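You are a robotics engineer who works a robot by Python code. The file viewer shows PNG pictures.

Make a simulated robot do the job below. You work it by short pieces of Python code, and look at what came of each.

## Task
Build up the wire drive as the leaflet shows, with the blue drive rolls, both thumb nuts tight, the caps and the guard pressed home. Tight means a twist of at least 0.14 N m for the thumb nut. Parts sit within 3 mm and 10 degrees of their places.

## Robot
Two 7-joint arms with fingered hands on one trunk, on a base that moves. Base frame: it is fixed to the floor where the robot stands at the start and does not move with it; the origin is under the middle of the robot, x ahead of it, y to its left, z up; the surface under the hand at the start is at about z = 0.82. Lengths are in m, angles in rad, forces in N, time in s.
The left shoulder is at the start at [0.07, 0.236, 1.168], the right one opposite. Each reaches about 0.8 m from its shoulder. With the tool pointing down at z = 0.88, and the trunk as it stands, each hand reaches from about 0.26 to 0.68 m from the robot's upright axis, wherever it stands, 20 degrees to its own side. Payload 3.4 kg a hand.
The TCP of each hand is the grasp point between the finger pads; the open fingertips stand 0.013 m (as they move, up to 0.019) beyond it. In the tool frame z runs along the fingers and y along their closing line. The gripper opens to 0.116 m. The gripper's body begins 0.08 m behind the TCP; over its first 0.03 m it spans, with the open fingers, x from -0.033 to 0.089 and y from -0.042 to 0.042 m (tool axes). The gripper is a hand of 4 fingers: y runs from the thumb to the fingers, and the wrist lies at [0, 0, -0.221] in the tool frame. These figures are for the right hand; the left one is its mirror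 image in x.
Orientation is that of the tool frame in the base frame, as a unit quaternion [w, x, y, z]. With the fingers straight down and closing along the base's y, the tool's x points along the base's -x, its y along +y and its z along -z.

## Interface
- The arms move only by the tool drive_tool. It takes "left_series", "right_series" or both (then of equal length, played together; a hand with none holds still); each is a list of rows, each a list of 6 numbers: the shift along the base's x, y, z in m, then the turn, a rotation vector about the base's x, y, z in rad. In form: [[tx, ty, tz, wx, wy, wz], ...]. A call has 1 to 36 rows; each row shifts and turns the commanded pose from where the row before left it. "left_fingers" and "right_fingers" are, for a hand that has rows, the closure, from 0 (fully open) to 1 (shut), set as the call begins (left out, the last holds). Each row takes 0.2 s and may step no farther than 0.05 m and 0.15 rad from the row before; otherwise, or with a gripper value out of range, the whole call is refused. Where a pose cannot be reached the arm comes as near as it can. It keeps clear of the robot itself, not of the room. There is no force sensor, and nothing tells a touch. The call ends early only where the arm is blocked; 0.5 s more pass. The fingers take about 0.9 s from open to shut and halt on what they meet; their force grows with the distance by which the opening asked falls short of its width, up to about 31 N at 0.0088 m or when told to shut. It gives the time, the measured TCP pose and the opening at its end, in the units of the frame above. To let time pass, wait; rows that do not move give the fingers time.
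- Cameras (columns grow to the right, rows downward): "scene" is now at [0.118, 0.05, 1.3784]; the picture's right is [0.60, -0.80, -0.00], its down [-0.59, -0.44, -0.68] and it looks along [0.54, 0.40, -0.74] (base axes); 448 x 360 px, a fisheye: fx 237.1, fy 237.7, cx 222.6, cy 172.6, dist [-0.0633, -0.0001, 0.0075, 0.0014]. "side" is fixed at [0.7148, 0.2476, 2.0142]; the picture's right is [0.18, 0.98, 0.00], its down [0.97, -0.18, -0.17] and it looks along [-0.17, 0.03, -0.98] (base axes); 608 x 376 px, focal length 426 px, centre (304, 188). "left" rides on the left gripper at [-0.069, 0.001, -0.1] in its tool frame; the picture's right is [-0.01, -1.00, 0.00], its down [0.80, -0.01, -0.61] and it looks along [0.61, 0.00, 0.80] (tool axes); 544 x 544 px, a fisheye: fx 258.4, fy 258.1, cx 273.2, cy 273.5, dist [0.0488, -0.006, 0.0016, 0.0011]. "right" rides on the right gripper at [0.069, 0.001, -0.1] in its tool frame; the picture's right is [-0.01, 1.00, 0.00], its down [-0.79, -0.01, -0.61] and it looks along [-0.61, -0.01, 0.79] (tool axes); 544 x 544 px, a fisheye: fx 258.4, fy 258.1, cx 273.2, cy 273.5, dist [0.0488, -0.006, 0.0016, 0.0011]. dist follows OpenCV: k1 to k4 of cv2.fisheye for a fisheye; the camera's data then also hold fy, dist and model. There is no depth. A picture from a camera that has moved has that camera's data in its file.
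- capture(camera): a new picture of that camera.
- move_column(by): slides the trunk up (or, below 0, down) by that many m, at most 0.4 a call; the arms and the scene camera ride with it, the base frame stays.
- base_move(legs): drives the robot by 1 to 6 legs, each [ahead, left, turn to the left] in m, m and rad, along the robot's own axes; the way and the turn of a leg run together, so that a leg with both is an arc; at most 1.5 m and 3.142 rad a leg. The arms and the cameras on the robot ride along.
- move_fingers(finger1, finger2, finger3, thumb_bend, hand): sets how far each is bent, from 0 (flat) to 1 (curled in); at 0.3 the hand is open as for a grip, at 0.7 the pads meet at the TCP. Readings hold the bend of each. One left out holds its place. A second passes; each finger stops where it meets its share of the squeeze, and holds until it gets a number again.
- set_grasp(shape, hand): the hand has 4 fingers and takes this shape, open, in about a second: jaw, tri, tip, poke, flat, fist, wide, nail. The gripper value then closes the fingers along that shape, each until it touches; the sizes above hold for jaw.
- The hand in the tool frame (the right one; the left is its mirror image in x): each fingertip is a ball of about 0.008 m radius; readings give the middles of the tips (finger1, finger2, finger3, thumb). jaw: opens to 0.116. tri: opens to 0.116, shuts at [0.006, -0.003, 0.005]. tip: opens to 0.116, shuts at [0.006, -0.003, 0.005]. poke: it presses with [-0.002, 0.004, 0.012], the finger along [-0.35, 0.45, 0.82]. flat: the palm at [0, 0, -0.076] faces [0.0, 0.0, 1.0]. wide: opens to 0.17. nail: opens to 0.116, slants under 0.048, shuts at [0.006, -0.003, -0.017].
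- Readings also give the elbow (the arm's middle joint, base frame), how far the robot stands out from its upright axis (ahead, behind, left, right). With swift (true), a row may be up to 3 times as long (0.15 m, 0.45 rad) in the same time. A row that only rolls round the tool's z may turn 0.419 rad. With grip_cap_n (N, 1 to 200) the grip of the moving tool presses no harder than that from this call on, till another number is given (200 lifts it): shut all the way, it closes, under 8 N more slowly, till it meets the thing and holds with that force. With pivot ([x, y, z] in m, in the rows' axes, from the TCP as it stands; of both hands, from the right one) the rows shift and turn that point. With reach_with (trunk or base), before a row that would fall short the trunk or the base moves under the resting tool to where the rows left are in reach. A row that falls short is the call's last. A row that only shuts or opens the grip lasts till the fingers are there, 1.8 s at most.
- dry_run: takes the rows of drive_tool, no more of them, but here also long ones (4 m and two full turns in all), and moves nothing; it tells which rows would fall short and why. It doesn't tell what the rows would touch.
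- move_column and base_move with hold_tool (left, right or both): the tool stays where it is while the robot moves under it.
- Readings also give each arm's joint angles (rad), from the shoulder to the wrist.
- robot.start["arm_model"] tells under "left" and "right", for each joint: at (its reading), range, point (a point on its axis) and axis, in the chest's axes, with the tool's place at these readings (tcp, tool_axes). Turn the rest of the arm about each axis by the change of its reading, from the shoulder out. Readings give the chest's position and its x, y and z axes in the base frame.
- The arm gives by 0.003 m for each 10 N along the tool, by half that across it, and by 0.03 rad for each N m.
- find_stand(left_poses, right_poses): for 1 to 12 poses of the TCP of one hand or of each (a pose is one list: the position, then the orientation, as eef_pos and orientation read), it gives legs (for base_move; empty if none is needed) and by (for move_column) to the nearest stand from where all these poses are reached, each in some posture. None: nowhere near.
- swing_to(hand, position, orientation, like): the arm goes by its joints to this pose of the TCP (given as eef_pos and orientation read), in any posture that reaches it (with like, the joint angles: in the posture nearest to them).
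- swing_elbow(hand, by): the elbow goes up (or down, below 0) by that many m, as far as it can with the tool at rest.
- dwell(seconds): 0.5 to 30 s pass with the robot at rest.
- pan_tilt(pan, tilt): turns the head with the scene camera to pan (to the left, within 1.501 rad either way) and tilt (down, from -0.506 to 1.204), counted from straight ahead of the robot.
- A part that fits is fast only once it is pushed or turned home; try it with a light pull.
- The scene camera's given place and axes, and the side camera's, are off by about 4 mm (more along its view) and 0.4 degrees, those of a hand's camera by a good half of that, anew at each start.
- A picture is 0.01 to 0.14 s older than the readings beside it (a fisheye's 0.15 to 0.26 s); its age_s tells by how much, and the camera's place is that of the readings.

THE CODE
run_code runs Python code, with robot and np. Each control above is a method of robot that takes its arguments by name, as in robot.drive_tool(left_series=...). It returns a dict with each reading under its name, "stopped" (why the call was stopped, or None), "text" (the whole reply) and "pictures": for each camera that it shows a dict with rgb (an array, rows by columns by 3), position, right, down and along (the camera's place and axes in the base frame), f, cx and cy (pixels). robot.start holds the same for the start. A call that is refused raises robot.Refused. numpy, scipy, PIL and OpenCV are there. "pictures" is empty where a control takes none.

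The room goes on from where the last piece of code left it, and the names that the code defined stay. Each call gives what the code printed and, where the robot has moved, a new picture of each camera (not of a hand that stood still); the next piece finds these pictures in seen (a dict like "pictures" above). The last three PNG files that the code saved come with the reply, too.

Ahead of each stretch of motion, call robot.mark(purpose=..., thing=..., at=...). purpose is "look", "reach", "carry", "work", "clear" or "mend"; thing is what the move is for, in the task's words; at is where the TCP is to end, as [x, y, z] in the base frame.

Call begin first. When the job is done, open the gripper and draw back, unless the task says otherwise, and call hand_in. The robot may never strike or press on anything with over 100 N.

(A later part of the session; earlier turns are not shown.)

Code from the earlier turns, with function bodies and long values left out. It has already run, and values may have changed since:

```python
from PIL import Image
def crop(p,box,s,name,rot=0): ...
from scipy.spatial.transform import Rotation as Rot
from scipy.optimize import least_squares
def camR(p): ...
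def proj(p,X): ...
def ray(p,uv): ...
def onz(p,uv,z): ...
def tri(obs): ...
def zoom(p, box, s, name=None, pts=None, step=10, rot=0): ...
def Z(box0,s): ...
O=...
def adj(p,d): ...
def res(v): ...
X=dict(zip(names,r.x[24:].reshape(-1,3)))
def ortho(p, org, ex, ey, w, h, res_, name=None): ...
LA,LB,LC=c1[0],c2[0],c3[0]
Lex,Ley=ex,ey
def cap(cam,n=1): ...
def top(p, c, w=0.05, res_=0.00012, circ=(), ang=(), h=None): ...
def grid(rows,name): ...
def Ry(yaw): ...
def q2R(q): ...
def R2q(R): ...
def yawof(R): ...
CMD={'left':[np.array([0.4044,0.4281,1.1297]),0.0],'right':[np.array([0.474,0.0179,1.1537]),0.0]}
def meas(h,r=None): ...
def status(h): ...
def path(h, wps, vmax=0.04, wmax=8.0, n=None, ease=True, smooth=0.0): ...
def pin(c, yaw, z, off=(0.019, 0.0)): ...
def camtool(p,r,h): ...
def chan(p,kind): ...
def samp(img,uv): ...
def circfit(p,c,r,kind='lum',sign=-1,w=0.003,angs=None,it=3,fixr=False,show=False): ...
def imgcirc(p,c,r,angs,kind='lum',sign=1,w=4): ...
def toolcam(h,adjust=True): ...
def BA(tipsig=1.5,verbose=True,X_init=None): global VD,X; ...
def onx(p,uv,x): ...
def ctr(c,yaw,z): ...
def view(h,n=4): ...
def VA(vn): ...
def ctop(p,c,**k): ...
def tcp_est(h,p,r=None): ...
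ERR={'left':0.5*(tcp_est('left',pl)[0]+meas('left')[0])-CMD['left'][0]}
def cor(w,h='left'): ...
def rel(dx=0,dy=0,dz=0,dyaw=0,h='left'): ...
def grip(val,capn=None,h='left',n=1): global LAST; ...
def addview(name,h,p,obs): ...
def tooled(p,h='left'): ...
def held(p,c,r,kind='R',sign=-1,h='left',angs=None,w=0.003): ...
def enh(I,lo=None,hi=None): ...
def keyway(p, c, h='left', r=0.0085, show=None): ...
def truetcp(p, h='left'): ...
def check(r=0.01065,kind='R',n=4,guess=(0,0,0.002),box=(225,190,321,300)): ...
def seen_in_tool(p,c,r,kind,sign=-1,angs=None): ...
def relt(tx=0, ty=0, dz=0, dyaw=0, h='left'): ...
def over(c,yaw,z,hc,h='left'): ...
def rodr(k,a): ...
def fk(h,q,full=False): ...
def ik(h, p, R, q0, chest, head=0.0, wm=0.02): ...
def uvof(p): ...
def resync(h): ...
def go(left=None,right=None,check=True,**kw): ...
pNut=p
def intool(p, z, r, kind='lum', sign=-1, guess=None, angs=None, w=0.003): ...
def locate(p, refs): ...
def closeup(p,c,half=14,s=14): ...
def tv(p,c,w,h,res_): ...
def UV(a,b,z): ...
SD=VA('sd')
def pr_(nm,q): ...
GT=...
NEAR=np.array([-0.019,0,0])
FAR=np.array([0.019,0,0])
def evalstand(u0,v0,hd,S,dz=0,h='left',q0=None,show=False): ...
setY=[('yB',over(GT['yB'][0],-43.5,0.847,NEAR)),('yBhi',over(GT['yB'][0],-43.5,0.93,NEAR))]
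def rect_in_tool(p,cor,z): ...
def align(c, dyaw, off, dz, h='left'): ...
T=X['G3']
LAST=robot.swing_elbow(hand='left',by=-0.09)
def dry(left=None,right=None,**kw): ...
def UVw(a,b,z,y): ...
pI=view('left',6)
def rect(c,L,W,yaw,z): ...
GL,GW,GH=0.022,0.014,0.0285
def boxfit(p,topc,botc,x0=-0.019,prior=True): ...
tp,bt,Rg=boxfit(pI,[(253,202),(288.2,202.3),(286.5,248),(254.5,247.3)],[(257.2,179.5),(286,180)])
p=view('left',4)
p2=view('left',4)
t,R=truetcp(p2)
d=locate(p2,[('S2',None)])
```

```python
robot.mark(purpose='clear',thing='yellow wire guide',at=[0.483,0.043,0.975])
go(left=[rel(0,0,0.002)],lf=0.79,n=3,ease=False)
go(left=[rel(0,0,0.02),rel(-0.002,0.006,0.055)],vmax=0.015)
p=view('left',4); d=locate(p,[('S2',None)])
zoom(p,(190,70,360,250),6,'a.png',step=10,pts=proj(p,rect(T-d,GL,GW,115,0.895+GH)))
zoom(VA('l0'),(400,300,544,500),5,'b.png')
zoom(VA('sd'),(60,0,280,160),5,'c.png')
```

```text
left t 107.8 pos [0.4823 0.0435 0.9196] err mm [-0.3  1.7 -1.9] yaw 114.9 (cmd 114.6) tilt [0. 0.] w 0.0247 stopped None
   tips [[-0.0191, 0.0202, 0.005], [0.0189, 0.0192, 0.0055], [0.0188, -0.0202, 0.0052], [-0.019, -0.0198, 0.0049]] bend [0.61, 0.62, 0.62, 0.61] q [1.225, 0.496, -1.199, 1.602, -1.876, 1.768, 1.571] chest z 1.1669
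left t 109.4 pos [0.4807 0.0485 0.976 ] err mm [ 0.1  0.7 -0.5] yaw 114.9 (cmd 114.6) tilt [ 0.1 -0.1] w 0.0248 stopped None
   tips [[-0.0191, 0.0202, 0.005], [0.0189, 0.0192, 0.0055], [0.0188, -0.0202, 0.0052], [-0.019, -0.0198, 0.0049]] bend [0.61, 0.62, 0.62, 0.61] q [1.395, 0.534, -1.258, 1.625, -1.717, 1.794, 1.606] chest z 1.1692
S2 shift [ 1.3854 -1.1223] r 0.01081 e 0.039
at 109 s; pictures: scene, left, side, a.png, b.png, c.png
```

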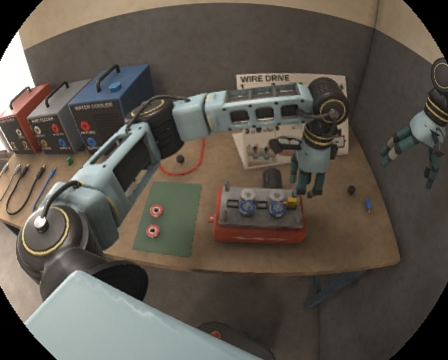

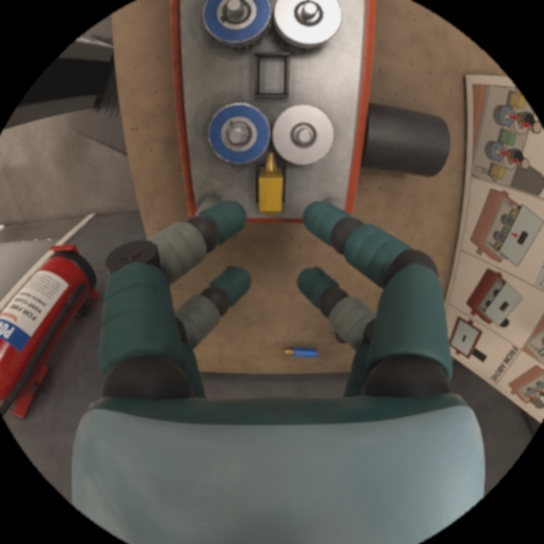

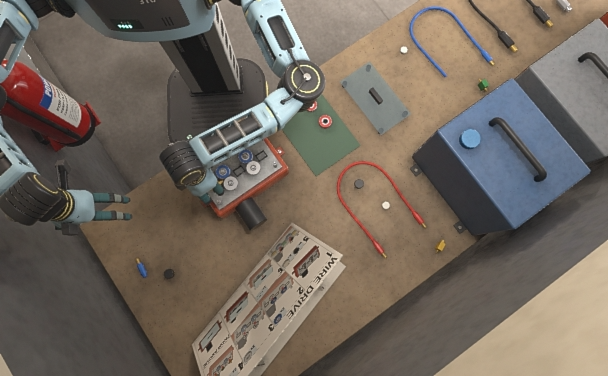

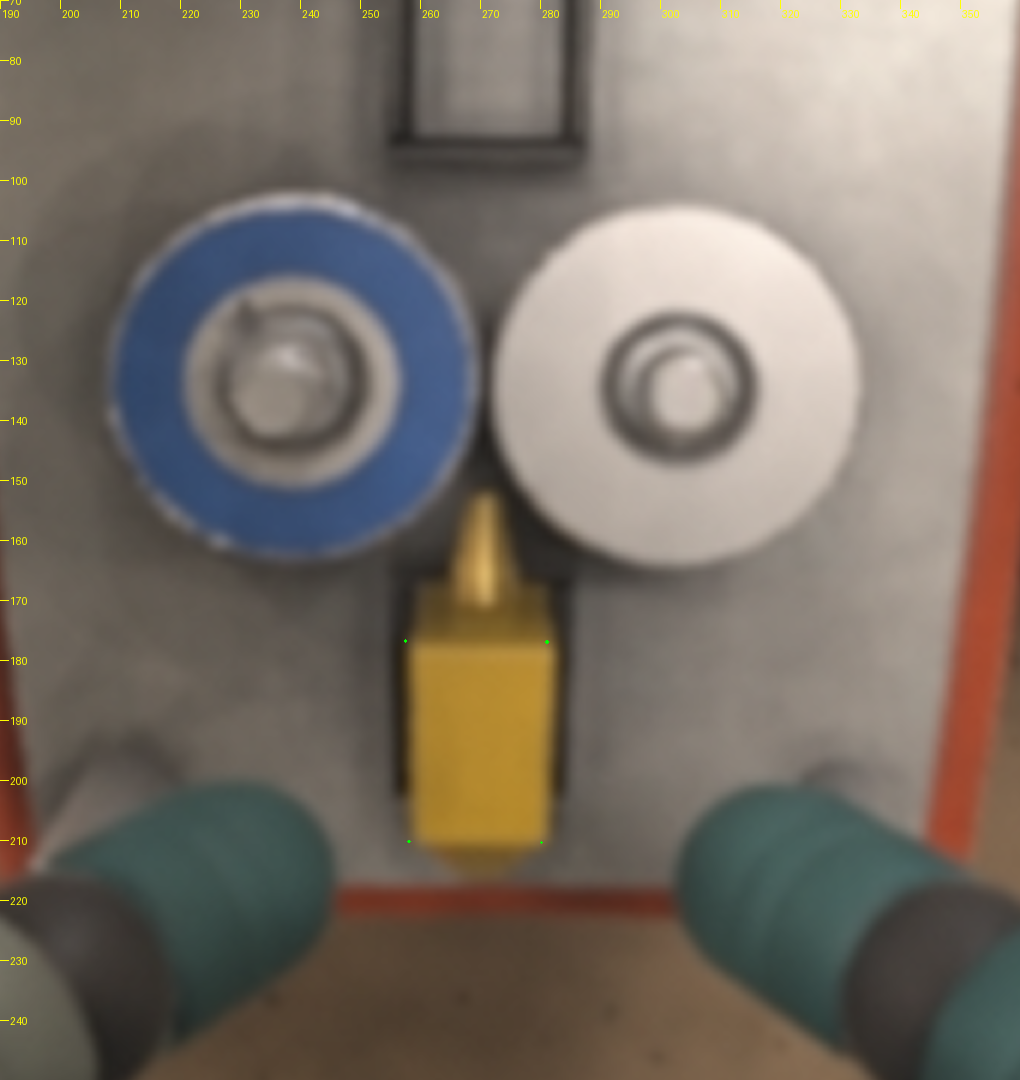

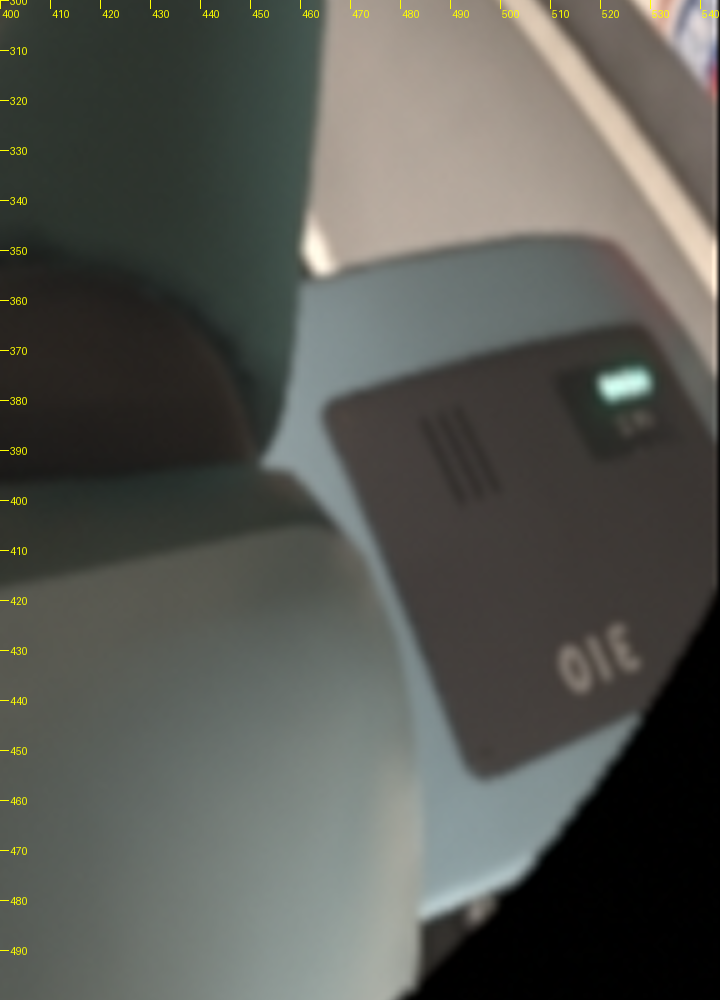

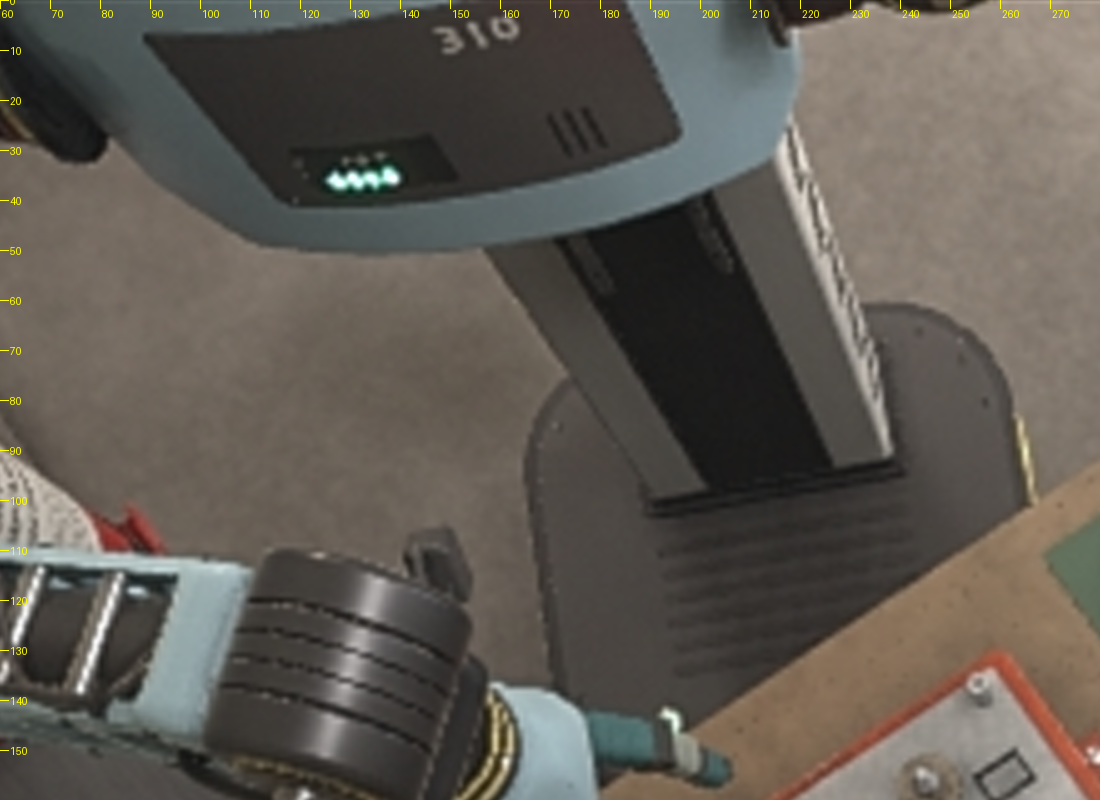

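```python
zl=Z((400,300),5); zs=Z((60,0),5); L0=VA('l0')
print('leds',tri([(L0,zl(625,385)),(SD,zs(364,179))]))
print('panel low left',tri([(L0,zl(325,405)),(SD,zs(680,140))]))
print('panel low right',tri([(L0,zl(640,325)),(SD,zs(288,205))]))
for px in ((330,275),(450,243),(560,235),(610,245)):
    d=ray(L0,zl(*px)); o=L0['position']; print('rim at x=',[(x,np.round(o+d*(x-o[0])/d[0],3)[1:].tolist()) for x in (0.10,0.14)])
def evalA(u0,v0,hd,S,dz=0,h='left',show=True):
    c=UV(u0,v0,1.167+dz); out=[]
    for nm,w in S:
        q=[1.2,0.6,-1.1,1.5,-1.8,1.7,0.5] if h=='left' else [1.85,0.5,-1.5,1.3,1.75,-1.8,-0.8]
        q=np.array(q); q[6]=np.clip(np.radians(w[3]+10-90)-hd if h=='left' else -np.radians(w[3]+20)+hd,-2.9,2.9)
        qq,e,m,el=ik(h,w[:3],Ry(w[3]),q,c,hd); out.append(m.min()-20*e)
        if show: print('   ',nm,'err %.3f margin %.2f j%d'%(e,m.min(),m.argmin()+1),np.round(qq,2),'elbow uv',np.round(uvof(el),2),round(el[2],2))
    return min(out)
for st in ((0.17,0.11,-0.3),(0.18,0.11,-0.25),(0.2,0.09,-0.12)): print(st); evalA(*st,setY)
N1=np.array([0.5266,0.4425,0.84]); C1=np.array([0.5984,0.5065,0.83]); C2=np.array([0.1505,0.662,0.83]); N2=np.array([0.6761,-0.1122,0.84]); GD=onz(SD,(375.5,95.5),0.86)
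setZ=[('gr',over(GT['gr'][0],195.5,0.847,FAR)),('grhi',over(GT['gr'][0],195.5,0.90,FAR)),('G2',over(X['G2'],115,0.92,FAR)),('G1',over(X['G1'],-65,0.92,NEAR)),('G1hi',over(X['G1'],-65,0.98,NEAR)),('nut1',ctr(N1,100,0.84)),('S1',ctr(X['S1'],60,0.935)),('cap1',ctr(C1,100,0.835)),('cap2',ctr(C2,100,0.835)),('P2',ctr(X['P2'],100,0.93)),('guard',ctr(GD,25,0.86)),('guardhi',ctr(GD,60,0.99))]
for st in ((0.09,0.11,0.0),(0.08,0.13,-0.12)):
    print(st); evalA(*st,setZ); evalA(*st,[('nut2',ctr(N2,0,0.84)),('S2',ctr(X['S2'],0,0.935))],h='right')
```

```text
leds (array([ 0.1287, -0.0466,  1.0951]), array([ 0.1001, -0.1321,  0.0666, -0.1899]))
panel low left (array([0.1193, 0.0968, 1.0687]), array([ 0.0198, -0.0223,  0.0189, -0.0363]))
panel low right (array([ 0.1177, -0.093 ,  1.0671]), array([ 0.1062, -0.1485,  0.0621, -0.2007]))
rim at x= [(0.1, [0.045, 1.005]), (0.14, [0.086, 1.029])]
rim at x= [(0.1, [-0.031, 0.999]), (0.14, [0.019, 1.024])]
rim at x= [(0.1, [-0.103, 1.006]), (0.14, [-0.046, 1.03])]
rim at x= [(0.1, [-0.133, 1.017]), (0.14, [-0.072, 1.039])]
(0.17, 0.11, -0.3)
    yB err 0.000 margin 0.52 j7 [ 1.25  1.17 -1.46  0.73 -1.52  1.36 -2.48] elbow uv [0.63 0.33] 1.13
    yBhi err 0.000 margin 0.48 j6 [ 1.54  1.24 -1.6   0.83 -1.54  1.53 -2.44] elbow uv [0.63 0.35] 1.16
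(0.18, 0.11, -0.25)
    yB err 0.000 margin 0.56 j7 [ 1.28  1.13 -1.49  0.78 -1.53  1.36 -2.44] elbow uv [0.64 0.34] 1.13
    yBhi err 0.000 margin 0.49 j6 [ 1.56  1.19 -1.62  0.88 -1.53  1.52 -2.4 ] elbow uv [0.63 0.36] 1.17
(0.2, 0.09, -0.12)
    yB err 0.000 margin 0.58 j7 [ 1.33  1.   -1.53  0.78 -1.55  1.37 -2.43] elbow uv [0.64 0.35] 1.13
    yBhi err 0.000 margin 0.49 j6 [ 1.58  1.06 -1.65  0.88 -1.52  1.51 -2.39] elbow uv [0.63 0.36] 1.17
(0.09, 0.11, 0.0)
    gr err 0.000 margin 0.79 j2 [ 0.15  1.78 -0.94  1.05 -0.93  1.05  1.03] elbow uv [0.37 0.54] 1.2
    grhi err 0.000 margin 0.68 j2 [ 0.25  1.88 -0.96  1.11 -0.94  1.14  1.04] elbow uv [0.36 0.54] 1.23
    G2 err 0.000 margin 0.64 j6 [ 1.71  0.33 -1.79  1.79 -1.48  1.37  1.88] elbow uv [0.52 0.24] 1.2
    G1 err 0.000 margin 0.45 j4 [ 1.71  0.59 -1.79  2.06 -1.53  1.39 -1.25] elbow uv [0.52 0.31] 1.2
    G1hi err 0.000 margin 0.45 j4 [ 1.9   0.59 -1.79  2.06 -1.34  1.42 -1.28] elbow uv [0.51 0.31] 1.24
    nut1 err 0.000 margin 0.65 j6 [ 1.35  1.01 -1.61  1.6  -1.69  1.35  0.78] elbow uv [0.49 0.42] 1.13
    S1 err 0.000 margin 0.61 j4 [ 1.76  0.37 -1.79  1.91 -1.44  1.37  0.98] elbow uv [0.52 0.25] 1.21
    cap1 err 0.000 margin 0.66 j6 [ 1.36  0.82 -1.6   1.07 -1.61  1.35  0.43] elbow uv [0.51 0.37] 1.12
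    cap2 err 0.000 margin 0.21 j2 [ 0.33  2.36 -1.54  2.2  -1.14  0.39 -0.26] elbow uv [0.29 0.51] 1.33
    P2 err 0.000 margin 0.55 j2 [ 1.7   0.14 -1.77  1.5  -1.42  1.4   1.5 ] elbow uv [0.5  0.19] 1.2
    guard err 0.000 margin 0.11 j4 [ 0.67  2.02 -1.21  2.4  -1.67  0.99 -0.66] elbow uv [0.31 0.55] 1.25
    guardhi err 0.000 margin 0.07 j4 [ 1.04  2.17 -1.01  2.44 -1.3   1.42 -0.19] elbow uv [0.25 0.56] 1.25
    nut2 err 0.002 margin 0.18 j4 [ 1.36  0.13 -1.37  0.22  1.35 -1.4  -1.49] elbow uv [ 0.29 -0.26] 1.12
    S2 err 0.000 margin 0.59 j6 [ 1.72  0.49 -1.76  1.88  1.66 -1.42 -0.2 ] elbow uv [ 0.24 -0.34] 1.2
(0.08, 0.13, -0.12)
    gr err 0.000 margin 0.67 j2 [ 0.17  1.9  -1.24  1.11 -0.62  0.93  0.91] elbow uv [0.4  0.52] 1.23
    grhi err 0.000 margin 0.58 j2 [ 0.41  1.99 -1.28  1.16 -0.79  1.07  1.  ] elbow uv [0.37 0.53] 1.25
    G2 err 0.000 margin 0.62 j6 [ 1.7   0.44 -1.79  1.82 -1.49  1.38  1.91] elbow uv [0.53 0.24] 1.2
    G1 err 0.000 margin 0.42 j4 [ 1.69  0.7  -1.78  2.09 -1.55  1.41 -1.21] elbow uv [0.53 0.31] 1.19
    G1hi err 0.000 margin 0.42 j4 [ 1.89  0.7  -1.79  2.09 -1.36  1.44 -1.24] elbow uv [0.53 0.31] 1.23
    nut1 err 0.000 margin 0.66 j6 [ 1.3   1.15 -1.56  1.66 -1.7   1.35  0.82] elbow uv [0.5  0.43] 1.13
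    S1 err 0.000 margin 0.58 j4 [ 1.75  0.48 -1.79  1.93 -1.46  1.39  1.02] elbow uv [0.53 0.25] 1.21
    cap1 err 0.000 margin 0.67 j6 [ 1.33  0.98 -1.57  1.15 -1.61  1.34  0.47] elbow uv [0.52 0.38] 1.13
    cap2 err 0.000 margin 0.17 j2 [ 0.05  2.4  -1.58  2.22 -0.25  0.19 -1.04] elbow uv [0.36 0.47] 1.35
    P2 err 0.000 margin 0.61 j6 [ 1.7   0.26 -1.78  1.53 -1.43  1.4   1.53] elbow uv [0.51 0.19] 1.2
    guard err 0.000 margin 0.08 j4 [ 0.79  2.14 -1.38  2.44 -1.68  0.96 -0.64] elbow uv [0.32 0.55] 1.26
    guardhi err 0.000 margin 0.03 j4 [ 1.24  2.28 -1.18  2.48 -1.33  1.49 -0.17] elbow uv [0.25 0.56] 1.23
    nut2 err 0.023 margin 0.17 j4 [ 1.38  0.02 -1.5   0.2   1.45 -1.28 -1.5 ] elbow uv [ 0.25 -0.23] 1.12
    S2 err 0.000 margin 0.59 j6 [ 1.71  0.34 -1.75  1.7   1.68 -1.42 -0.35] elbow uv [ 0.2 -0.3] 1.2
at 109 s; pictures: none, as the robot has not moved
```

```python
sc=view('scene',4); zoom(sc,(280,240,400,330),8,'a.png')
for px in ((306,305),(318,303)): print('leg foot',uvof(onz(sc,px,0.0)),uvof(onz(sc,px,0.25)))
evalA(0.205,0.02,-0.12,setY)
ERR['left']=np.array([0.0002,0.001,-0.001])
print(dry([UVw(0.47,0.0,0.99,45),UVw(0.48,0.19,0.985,-43.5)],vmax=0.04,wmax=8.3,smooth=1.5))
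```

```text
leg foot [ 0.3555 -0.4724] [ 0.3125 -0.3878]
leg foot [ 0.361  -0.5516] [ 0.317  -0.4527]
    yB err 0.000 margin 0.43 j7 [ 1.29  1.11 -1.49  0.76 -1.53  1.37 -2.57] elbow uv [0.63 0.31] 1.13
    yBhi err 0.000 margin 0.48 j7 [ 1.56  1.17 -1.62  0.86 -1.53  1.52 -2.53] elbow uv [0.62 0.32] 1.17
every row is in reach
at 109 s; pictures: scene, side, a.png
```

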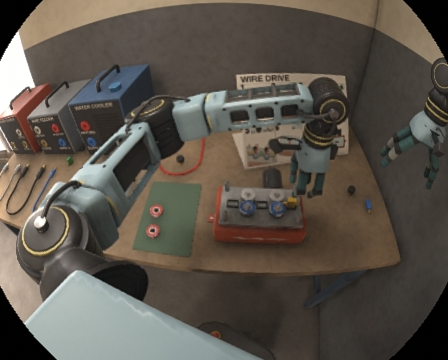

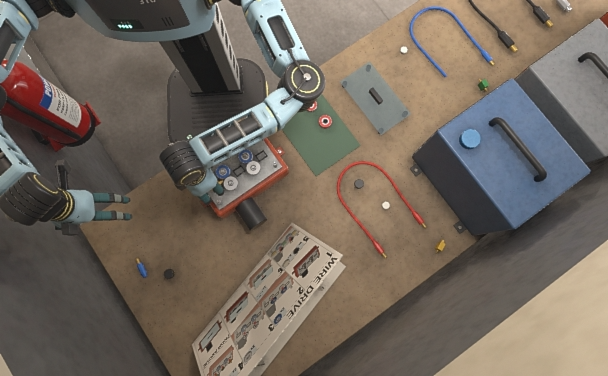

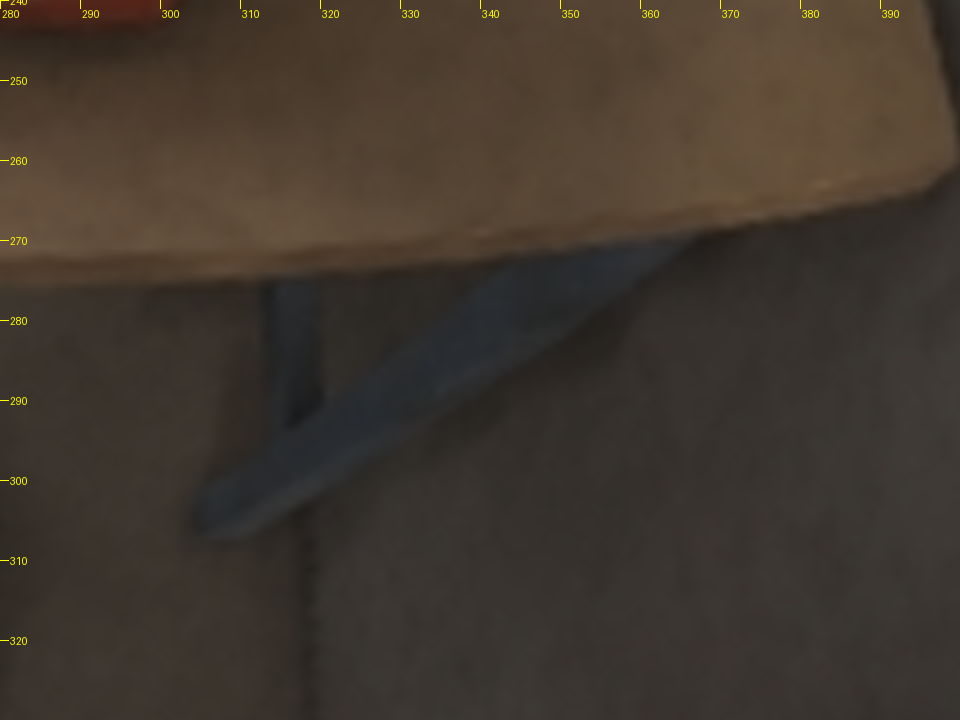

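```python
g,yw=GT['yB']
robot.mark(purpose='reach',thing='yellow wire guide',at=list(over(g,yw,0.847,NEAR)[:3]))
go(left=[UVw(0.47,0.0,0.99,45),UVw(0.48,0.19,0.985,-43.5)],vmax=0.04,wmax=8.3,smooth=1.5); print(LAST['left_elbow'],uvof(LAST['left_elbow']))
def drive_to(u0,v0,hd,**kw):
    global LAST
    x,y,h=LAST['robot x, y, heading']; q=UV(u0,v0,0); dx,dy=q[0]-x,q[1]-y; dh=hd-h
    # the way and the turn run together: an arc
    a=h+dh/2; k=1 if abs(dh)<1e-6 else (dh/2)/np.sin(dh/2)
    leg=[float(k*(dx*np.cos(a)+dy*np.sin(a))),float(k*(-dx*np.sin(a)+dy*np.cos(a))),float(dh)]
    LAST=robot.base_move(legs=[leg],**kw); print(leg,LAST['robot x, y, heading'],uvof(LAST['robot x, y, heading']),LAST['stopped'])
    resync('left'); resync('right'); status('left'); print('right',uvof(CMD['right'][0]),'elbows',uvof(LAST['left_elbow']),LAST['left_elbow'][2],uvof(LAST['right_elbow']))
el=uvof(LAST['left_elbow'])+[0.222,0.012]; print('elbow after',el)
if el[1]<0.40 or LAST['left_elbow'][2]>1.15 or el[0]<0.60: drive_to(0.205,0.02,-0.12)
```

```text
left t 115.2 pos [0.3555 0.3755 0.9837] err mm [-0.1  1.3 -1.3] yaw -43.6 (cmd -43.5) tilt [-0.2  0.1] w 0.0248 stopped None
   tips [[-0.0191, 0.0202, 0.005], [0.0189, 0.0192, 0.0055], [0.0188, -0.0202, 0.0052], [-0.019, -0.0198, 0.0049]] bend [0.61, 0.62, 0.62, 0.61] q [1.312, 1.798, -1.211, 2.189, -1.461, 1.627, -1.808] chest z 1.1677
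[0.0787, 0.5012, 1.1843] [0.2822 0.4216]
elbow after [0.5042 0.4336]
[0.18403799530485687, 0.12588588663645722, 0.0] [0.1746, 0.1031, -0.117] [0.2018 0.0201] None
left t 117.6 pos [0.547  0.4834 0.984 ] err mm [0. 0. 0.] yaw -43.4 (cmd -43.4) tilt [-0.3 -0.1] w 0.0248 stopped None
   tips [[-0.0191, 0.0202, 0.005], [0.0189, 0.0192, 0.0055], [0.0188, -0.0202, 0.0052], [-0.019, -0.0198, 0.0049]] bend [0.61, 0.62, 0.62, 0.61] q [1.314, 1.799, -1.211, 2.19, -1.459, 1.627, -1.806] chest z 1.1676
right [ 0.6304 -0.3623] elbows [0.5013 0.4382] 1.186 [ 0.337  -0.3908]
at 118 s; pictures: scene, right, left, side
```

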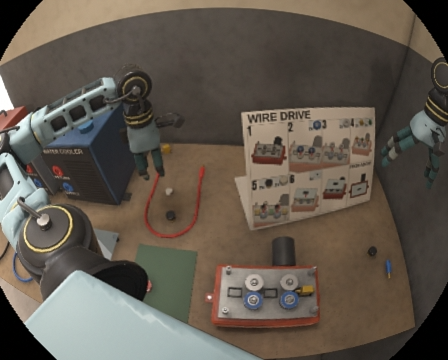

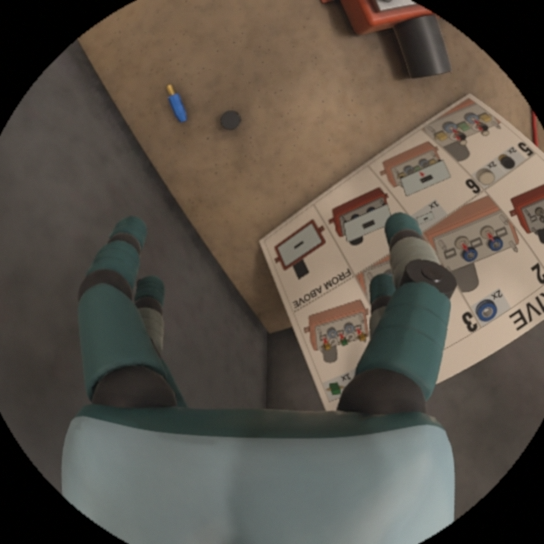

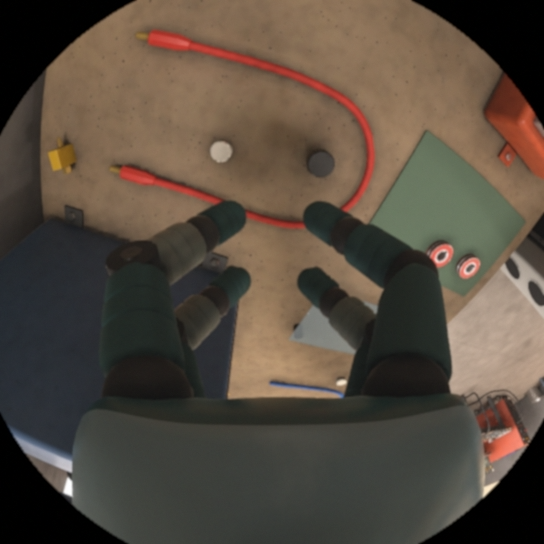

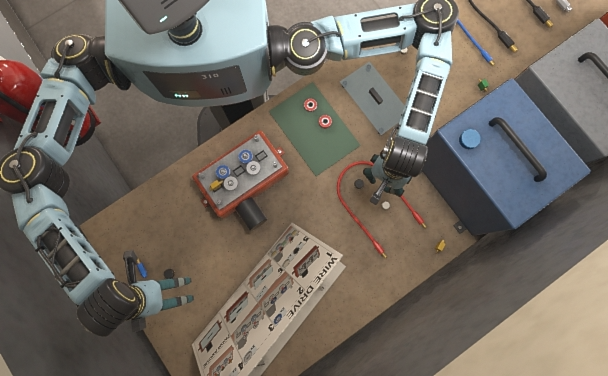

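```python
pY=view('left',6); pRY=view('right',8); print(uvof(CMD['left'][0]))
zoom(pRY,(300,285,385,400),10,'a.png',step=200).rotate(180).save('a.png')
grid([[np.asarray(zoom(pY,(40,130,90,180),10,step=10)),np.asarray(zoom(pY,(195,127,245,177),10,step=10)),np.asarray(zoom(pY,(296,138,346,188),10,step=10))]],'b.png')
ortho(pRY,LA+Lex*0.075+Ley*0.085,Lex,Ley,0.15,0.16,0.00015,'c.png')
```

```text
[0.6996 0.2086]
at 118 s; pictures: a.png, b.png, c.png
```

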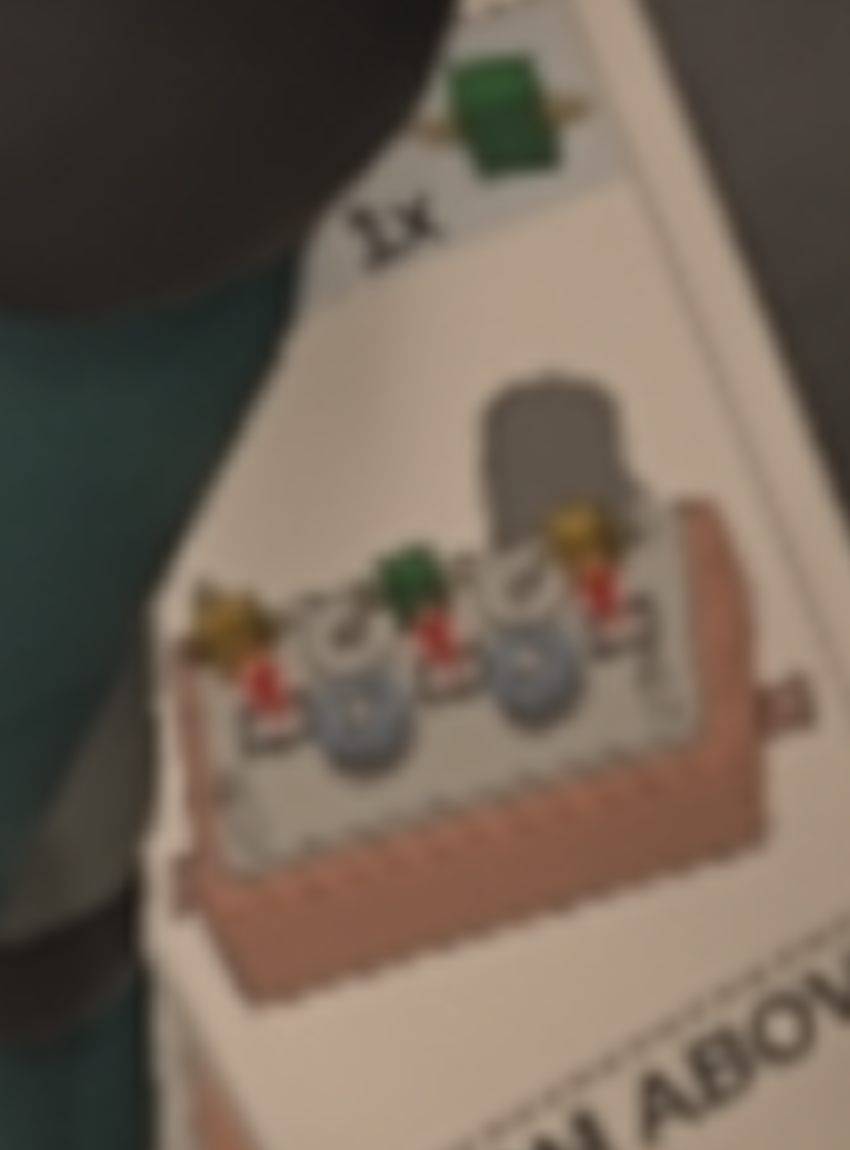

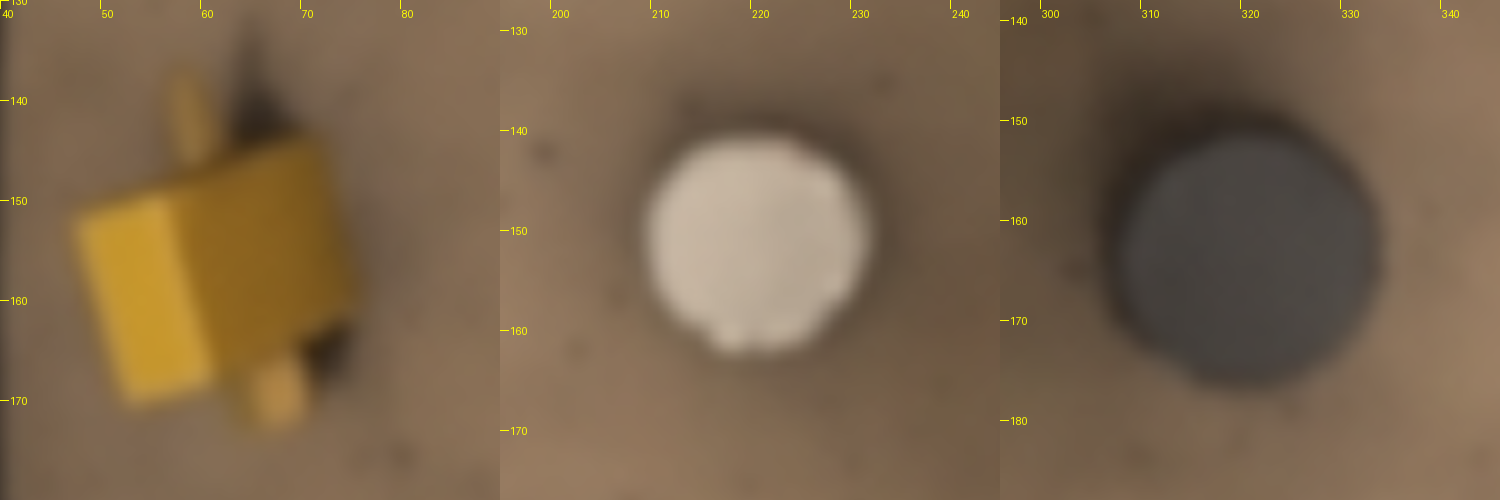

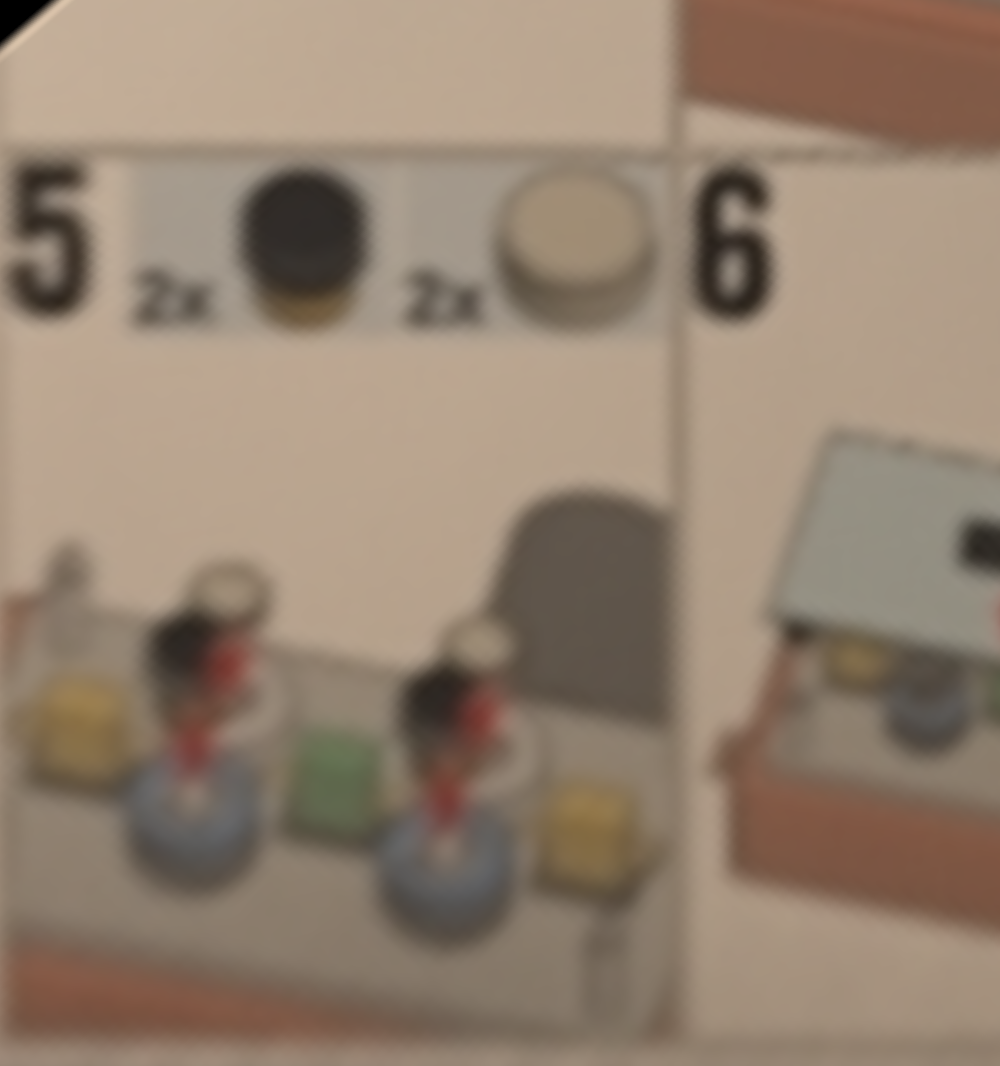

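```python
q=onz(pY,np.array([(47.5,151.8),(56.3,149.2),(61.2,168.3),(52.6,171)]),0.8485); ax=q[:2].mean(0)-q[2:].mean(0); print(q.mean(0),np.degrees(np.arctan2(ax[1],ax[0])),np.linalg.norm(ax),g)
cn=circfit(pY,onz(pY,(321,164),0.843),0.0135,'R-B',1); cc=circfit(pY,onz(pY,(220.5,151),0.829),0.0108,'lum',-1); print(cn,cc)
print('nut',tri([(pY,proj(pY,cn[0])),(pNut,(526,185)),(SD,O['nut1']['side'])]),'cap',tri([(pY,proj(pY,cc[0])),(SD,O['cap1']['side']),(VA('r0'),O['cap1']['right'])]))
g=np.r_[0.5*(q.mean(0)[:2]+g[:2]),0.8485]; yw=-43.5
w0=over(g,yw,0.879,NEAR); a_=uvof(w0)
wp=[UVw(a_[0]-0.05,a_[1]-0.025,0.965,yw),UVw(a_[0]-0.003,a_[1]-0.002,0.92,yw),w0]
print(a_,dry(wp+[over(g,yw,0.846,NEAR)],vmax=0.03,smooth=1.0))
go(left=wp,vmax=0.03,smooth=1.0); print(uvof(LAST['left_elbow']),LAST['left_elbow'][2])
pG=view('left',6); t,R=truetcp(pG); print(t)
zoom(pG,(215,130,335,260),8,'a.png',step=5,pts=proj(pG,g))
```

```text
[0.7375 0.6271 0.8485] -44.129686879405504 0.02216868369538115 [0.7381 0.6265 0.848 ]
(array([0.5259, 0.4421, 0.843 ]), np.float64(0.013041441328039364), np.float64(0.23631957645077473)) (array([0.5974, 0.5054, 0.829 ]), np.float64(0.010616451299047095), np.float64(0.12172313168054734))
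nut (array([0.5266, 0.4422, 0.8451]), array([-0.1157, -0.0343, -0.0107,  0.0366, -0.1133, -0.3527])) cap (array([0.5978, 0.5059, 0.8281]), array([-0.3889, -0.0637, -0.7113, -0.6452, -0.0374, -0.1523]))
[0.926  0.2761] every row is in reach
left t 120.4 pos [0.727  0.6374 0.878 ] err mm [ 3.  -2.5 -1. ] yaw -43.4 (cmd -43.5) tilt [-0.4 -0.1] w 0.0247 stopped None
   tips [[-0.0191, 0.0202, 0.005], [0.0189, 0.0192, 0.0055], [0.0188, -0.0202, 0.0052], [-0.019, -0.0198, 0.0049]] bend [0.61, 0.62, 0.62, 0.61] q [1.211, 1.124, -1.203, 0.838, -1.712, 1.503, -2.522] chest z 1.1677
[0.6231 0.3197] 1.1293
[0.7276 0.6384 0.8779]
at 120 s; pictures: scene, left, side, a.png
```

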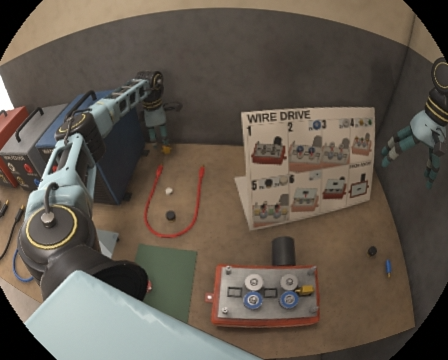

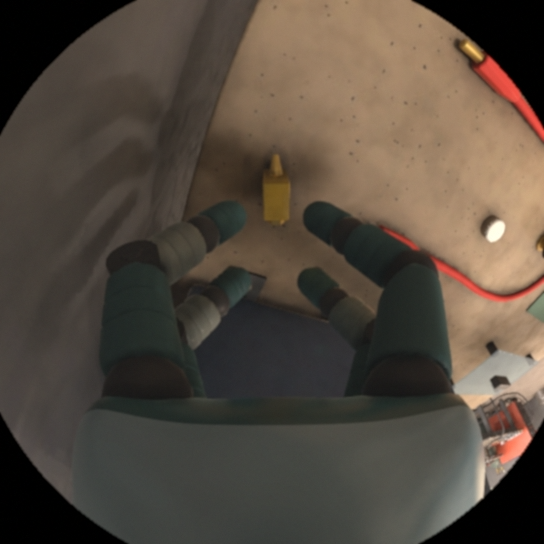

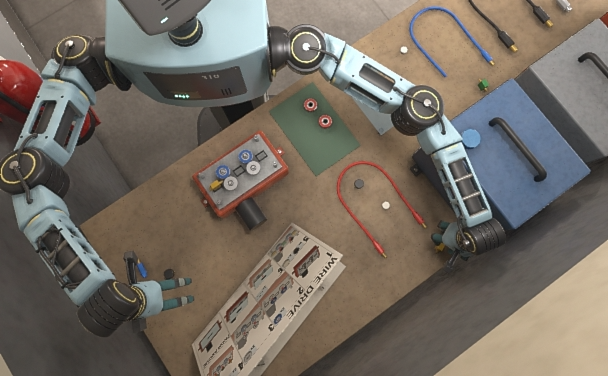

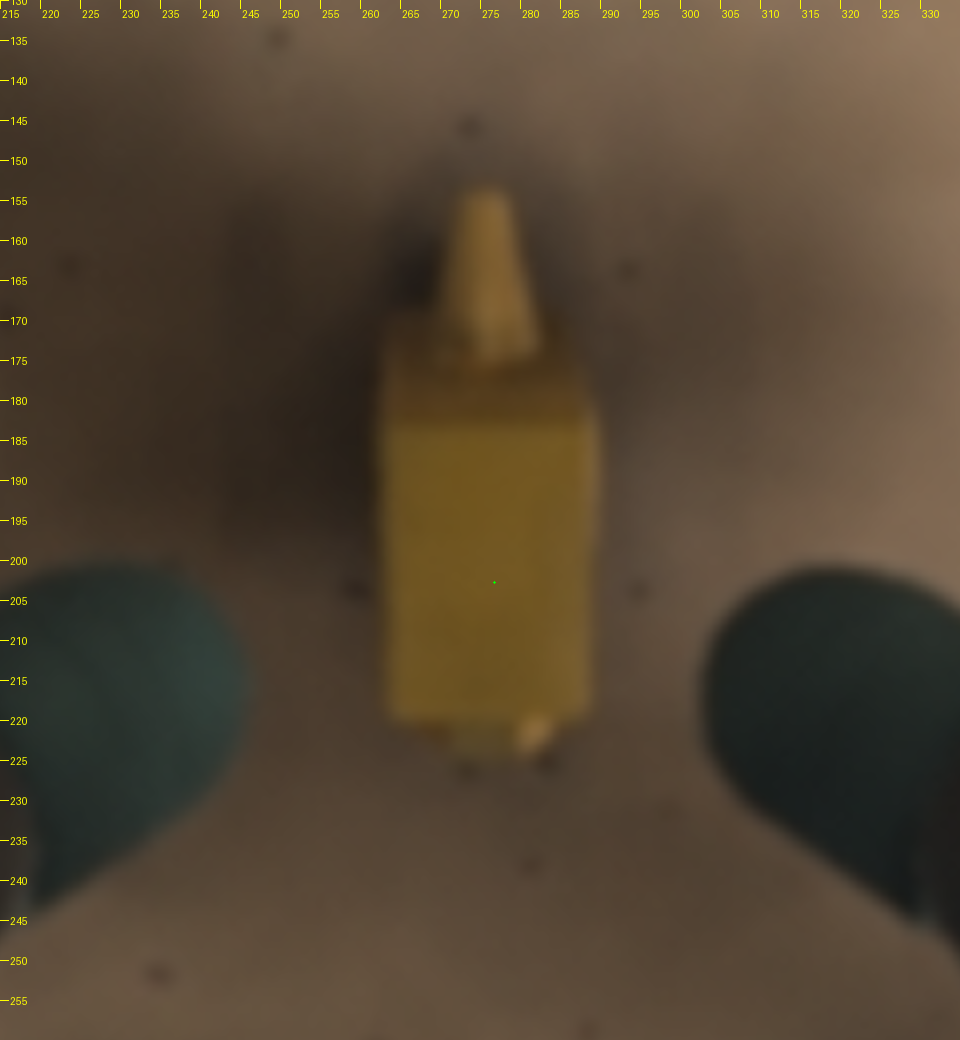

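```python
c,L_,W_,a1,a2=rect_in_tool(pG,[(262,182.3),(289.8,182.3),(289,220.2),(263.2,220.4)],0.878-0.8487); print(c,L_,W_,a1,a2)
OFFN=np.array([-0.0188,0.0003])
go(left=[align(c,0.8,OFFN,-0.012),align(c,0.8,OFFN,-(c[2]+0.0017))],vmax=0.008,smooth=0.5)
p=view('left',4); Image.fromarray(enh(zoom(p,(215,150,335,290),7,step=5,pts=proj(tooled(p),np.array([[OFFN[0]+a*0.011,OFFN[1]+b*0.007,-0.0017] for a in(-1,1) for b in (-1,1)]))))).save('a.png')
```

```text
[-0.016  -0.0008  0.0293] 0.021938945071713466 0.014268160844553531 1.2850564225293937 1.0305007050887984
left t 122.0 pos [0.724  0.6389 0.8502] err mm [ 3.  -1.9  2.2] yaw -42.8 (cmd -42.7) tilt [-0.3 -0.1] w 0.0247 stopped None
   tips [[-0.0191, 0.0202, 0.005], [0.0189, 0.0192, 0.0055], [0.0188, -0.0202, 0.0052], [-0.019, -0.0198, 0.0049]] bend [0.61, 0.62, 0.62, 0.61] q [1.15, 1.107, -1.206, 0.805, -1.693, 1.436, -2.532] chest z 1.1677
at 122 s; pictures: scene, left, side, a.png
```

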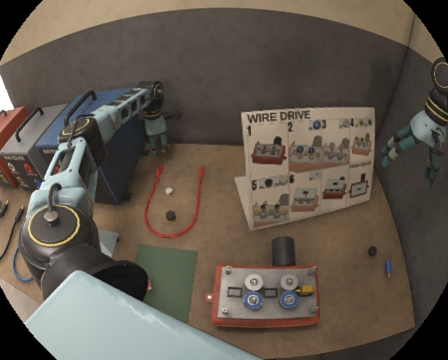

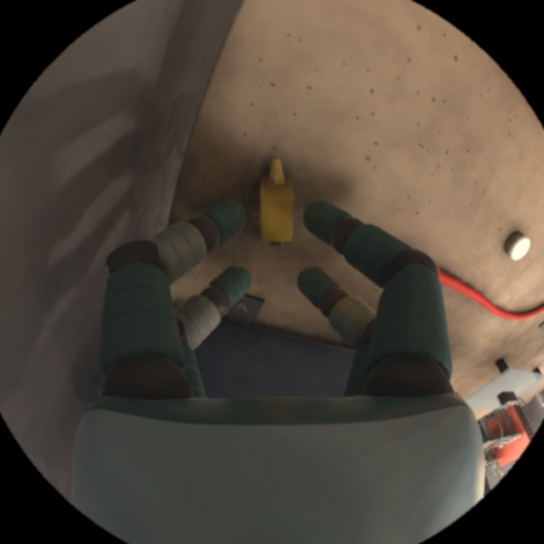

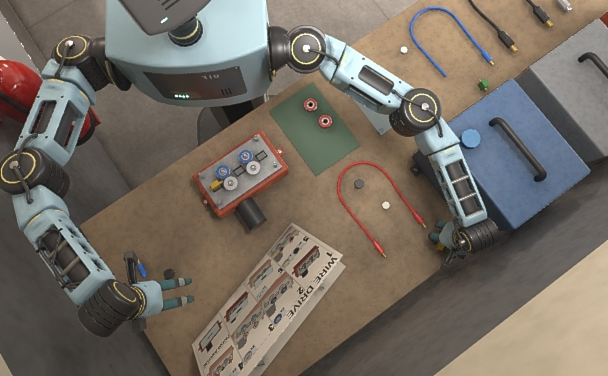

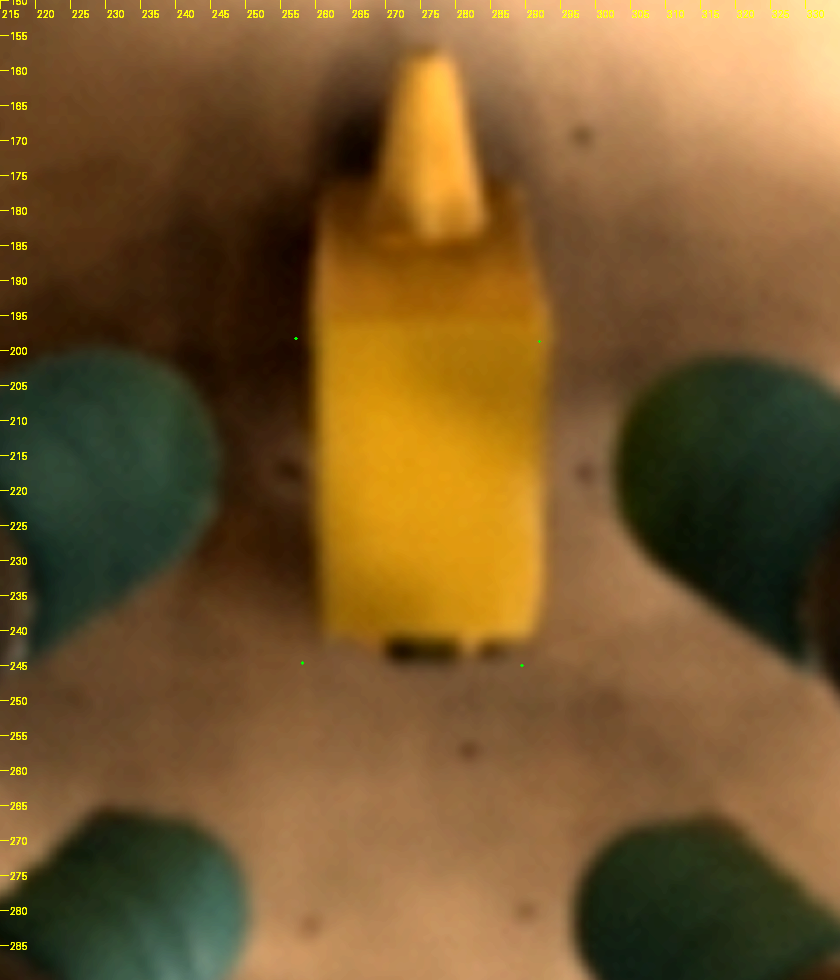

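```python
print(LAST['left_elbow'],uvof(LAST['left_elbow']),truetcp(p)[0],LAST['chest axes'])
print(rect_in_tool(p,[(259.5,196),(293.7,196),(292,241.2),(261,241.3)],0.0005))
sd=view('side',4); sc=view('scene',4)
edge=np.array([UV(a,0.358,1.06) for a in np.arange(0.69,0.97,0.02)])
zoom(sd,(380,70,540,280),5,'a.png',pts=proj(sd,edge)); zoom(sc,(30,60,190,220),6,'b.png',pts=proj(sc,edge))
```

```text
[0.4329, 0.5465, 1.1169] [0.6226 0.3138] [0.7232 0.64   0.8482] [[0.9933, -0.1156, -0.0032], [0.1156, 0.9933, -0.0015], [0.0033, 0.0012, 1.0]]
(array([-0.0193, -0.0007,  0.0005]), np.float64(0.021682197626458156), np.float64(0.014013608038618298), np.float64(0.9776502153880297), np.float64(0.8766191320466697))
at 122 s; pictures: a.png, b.png
```

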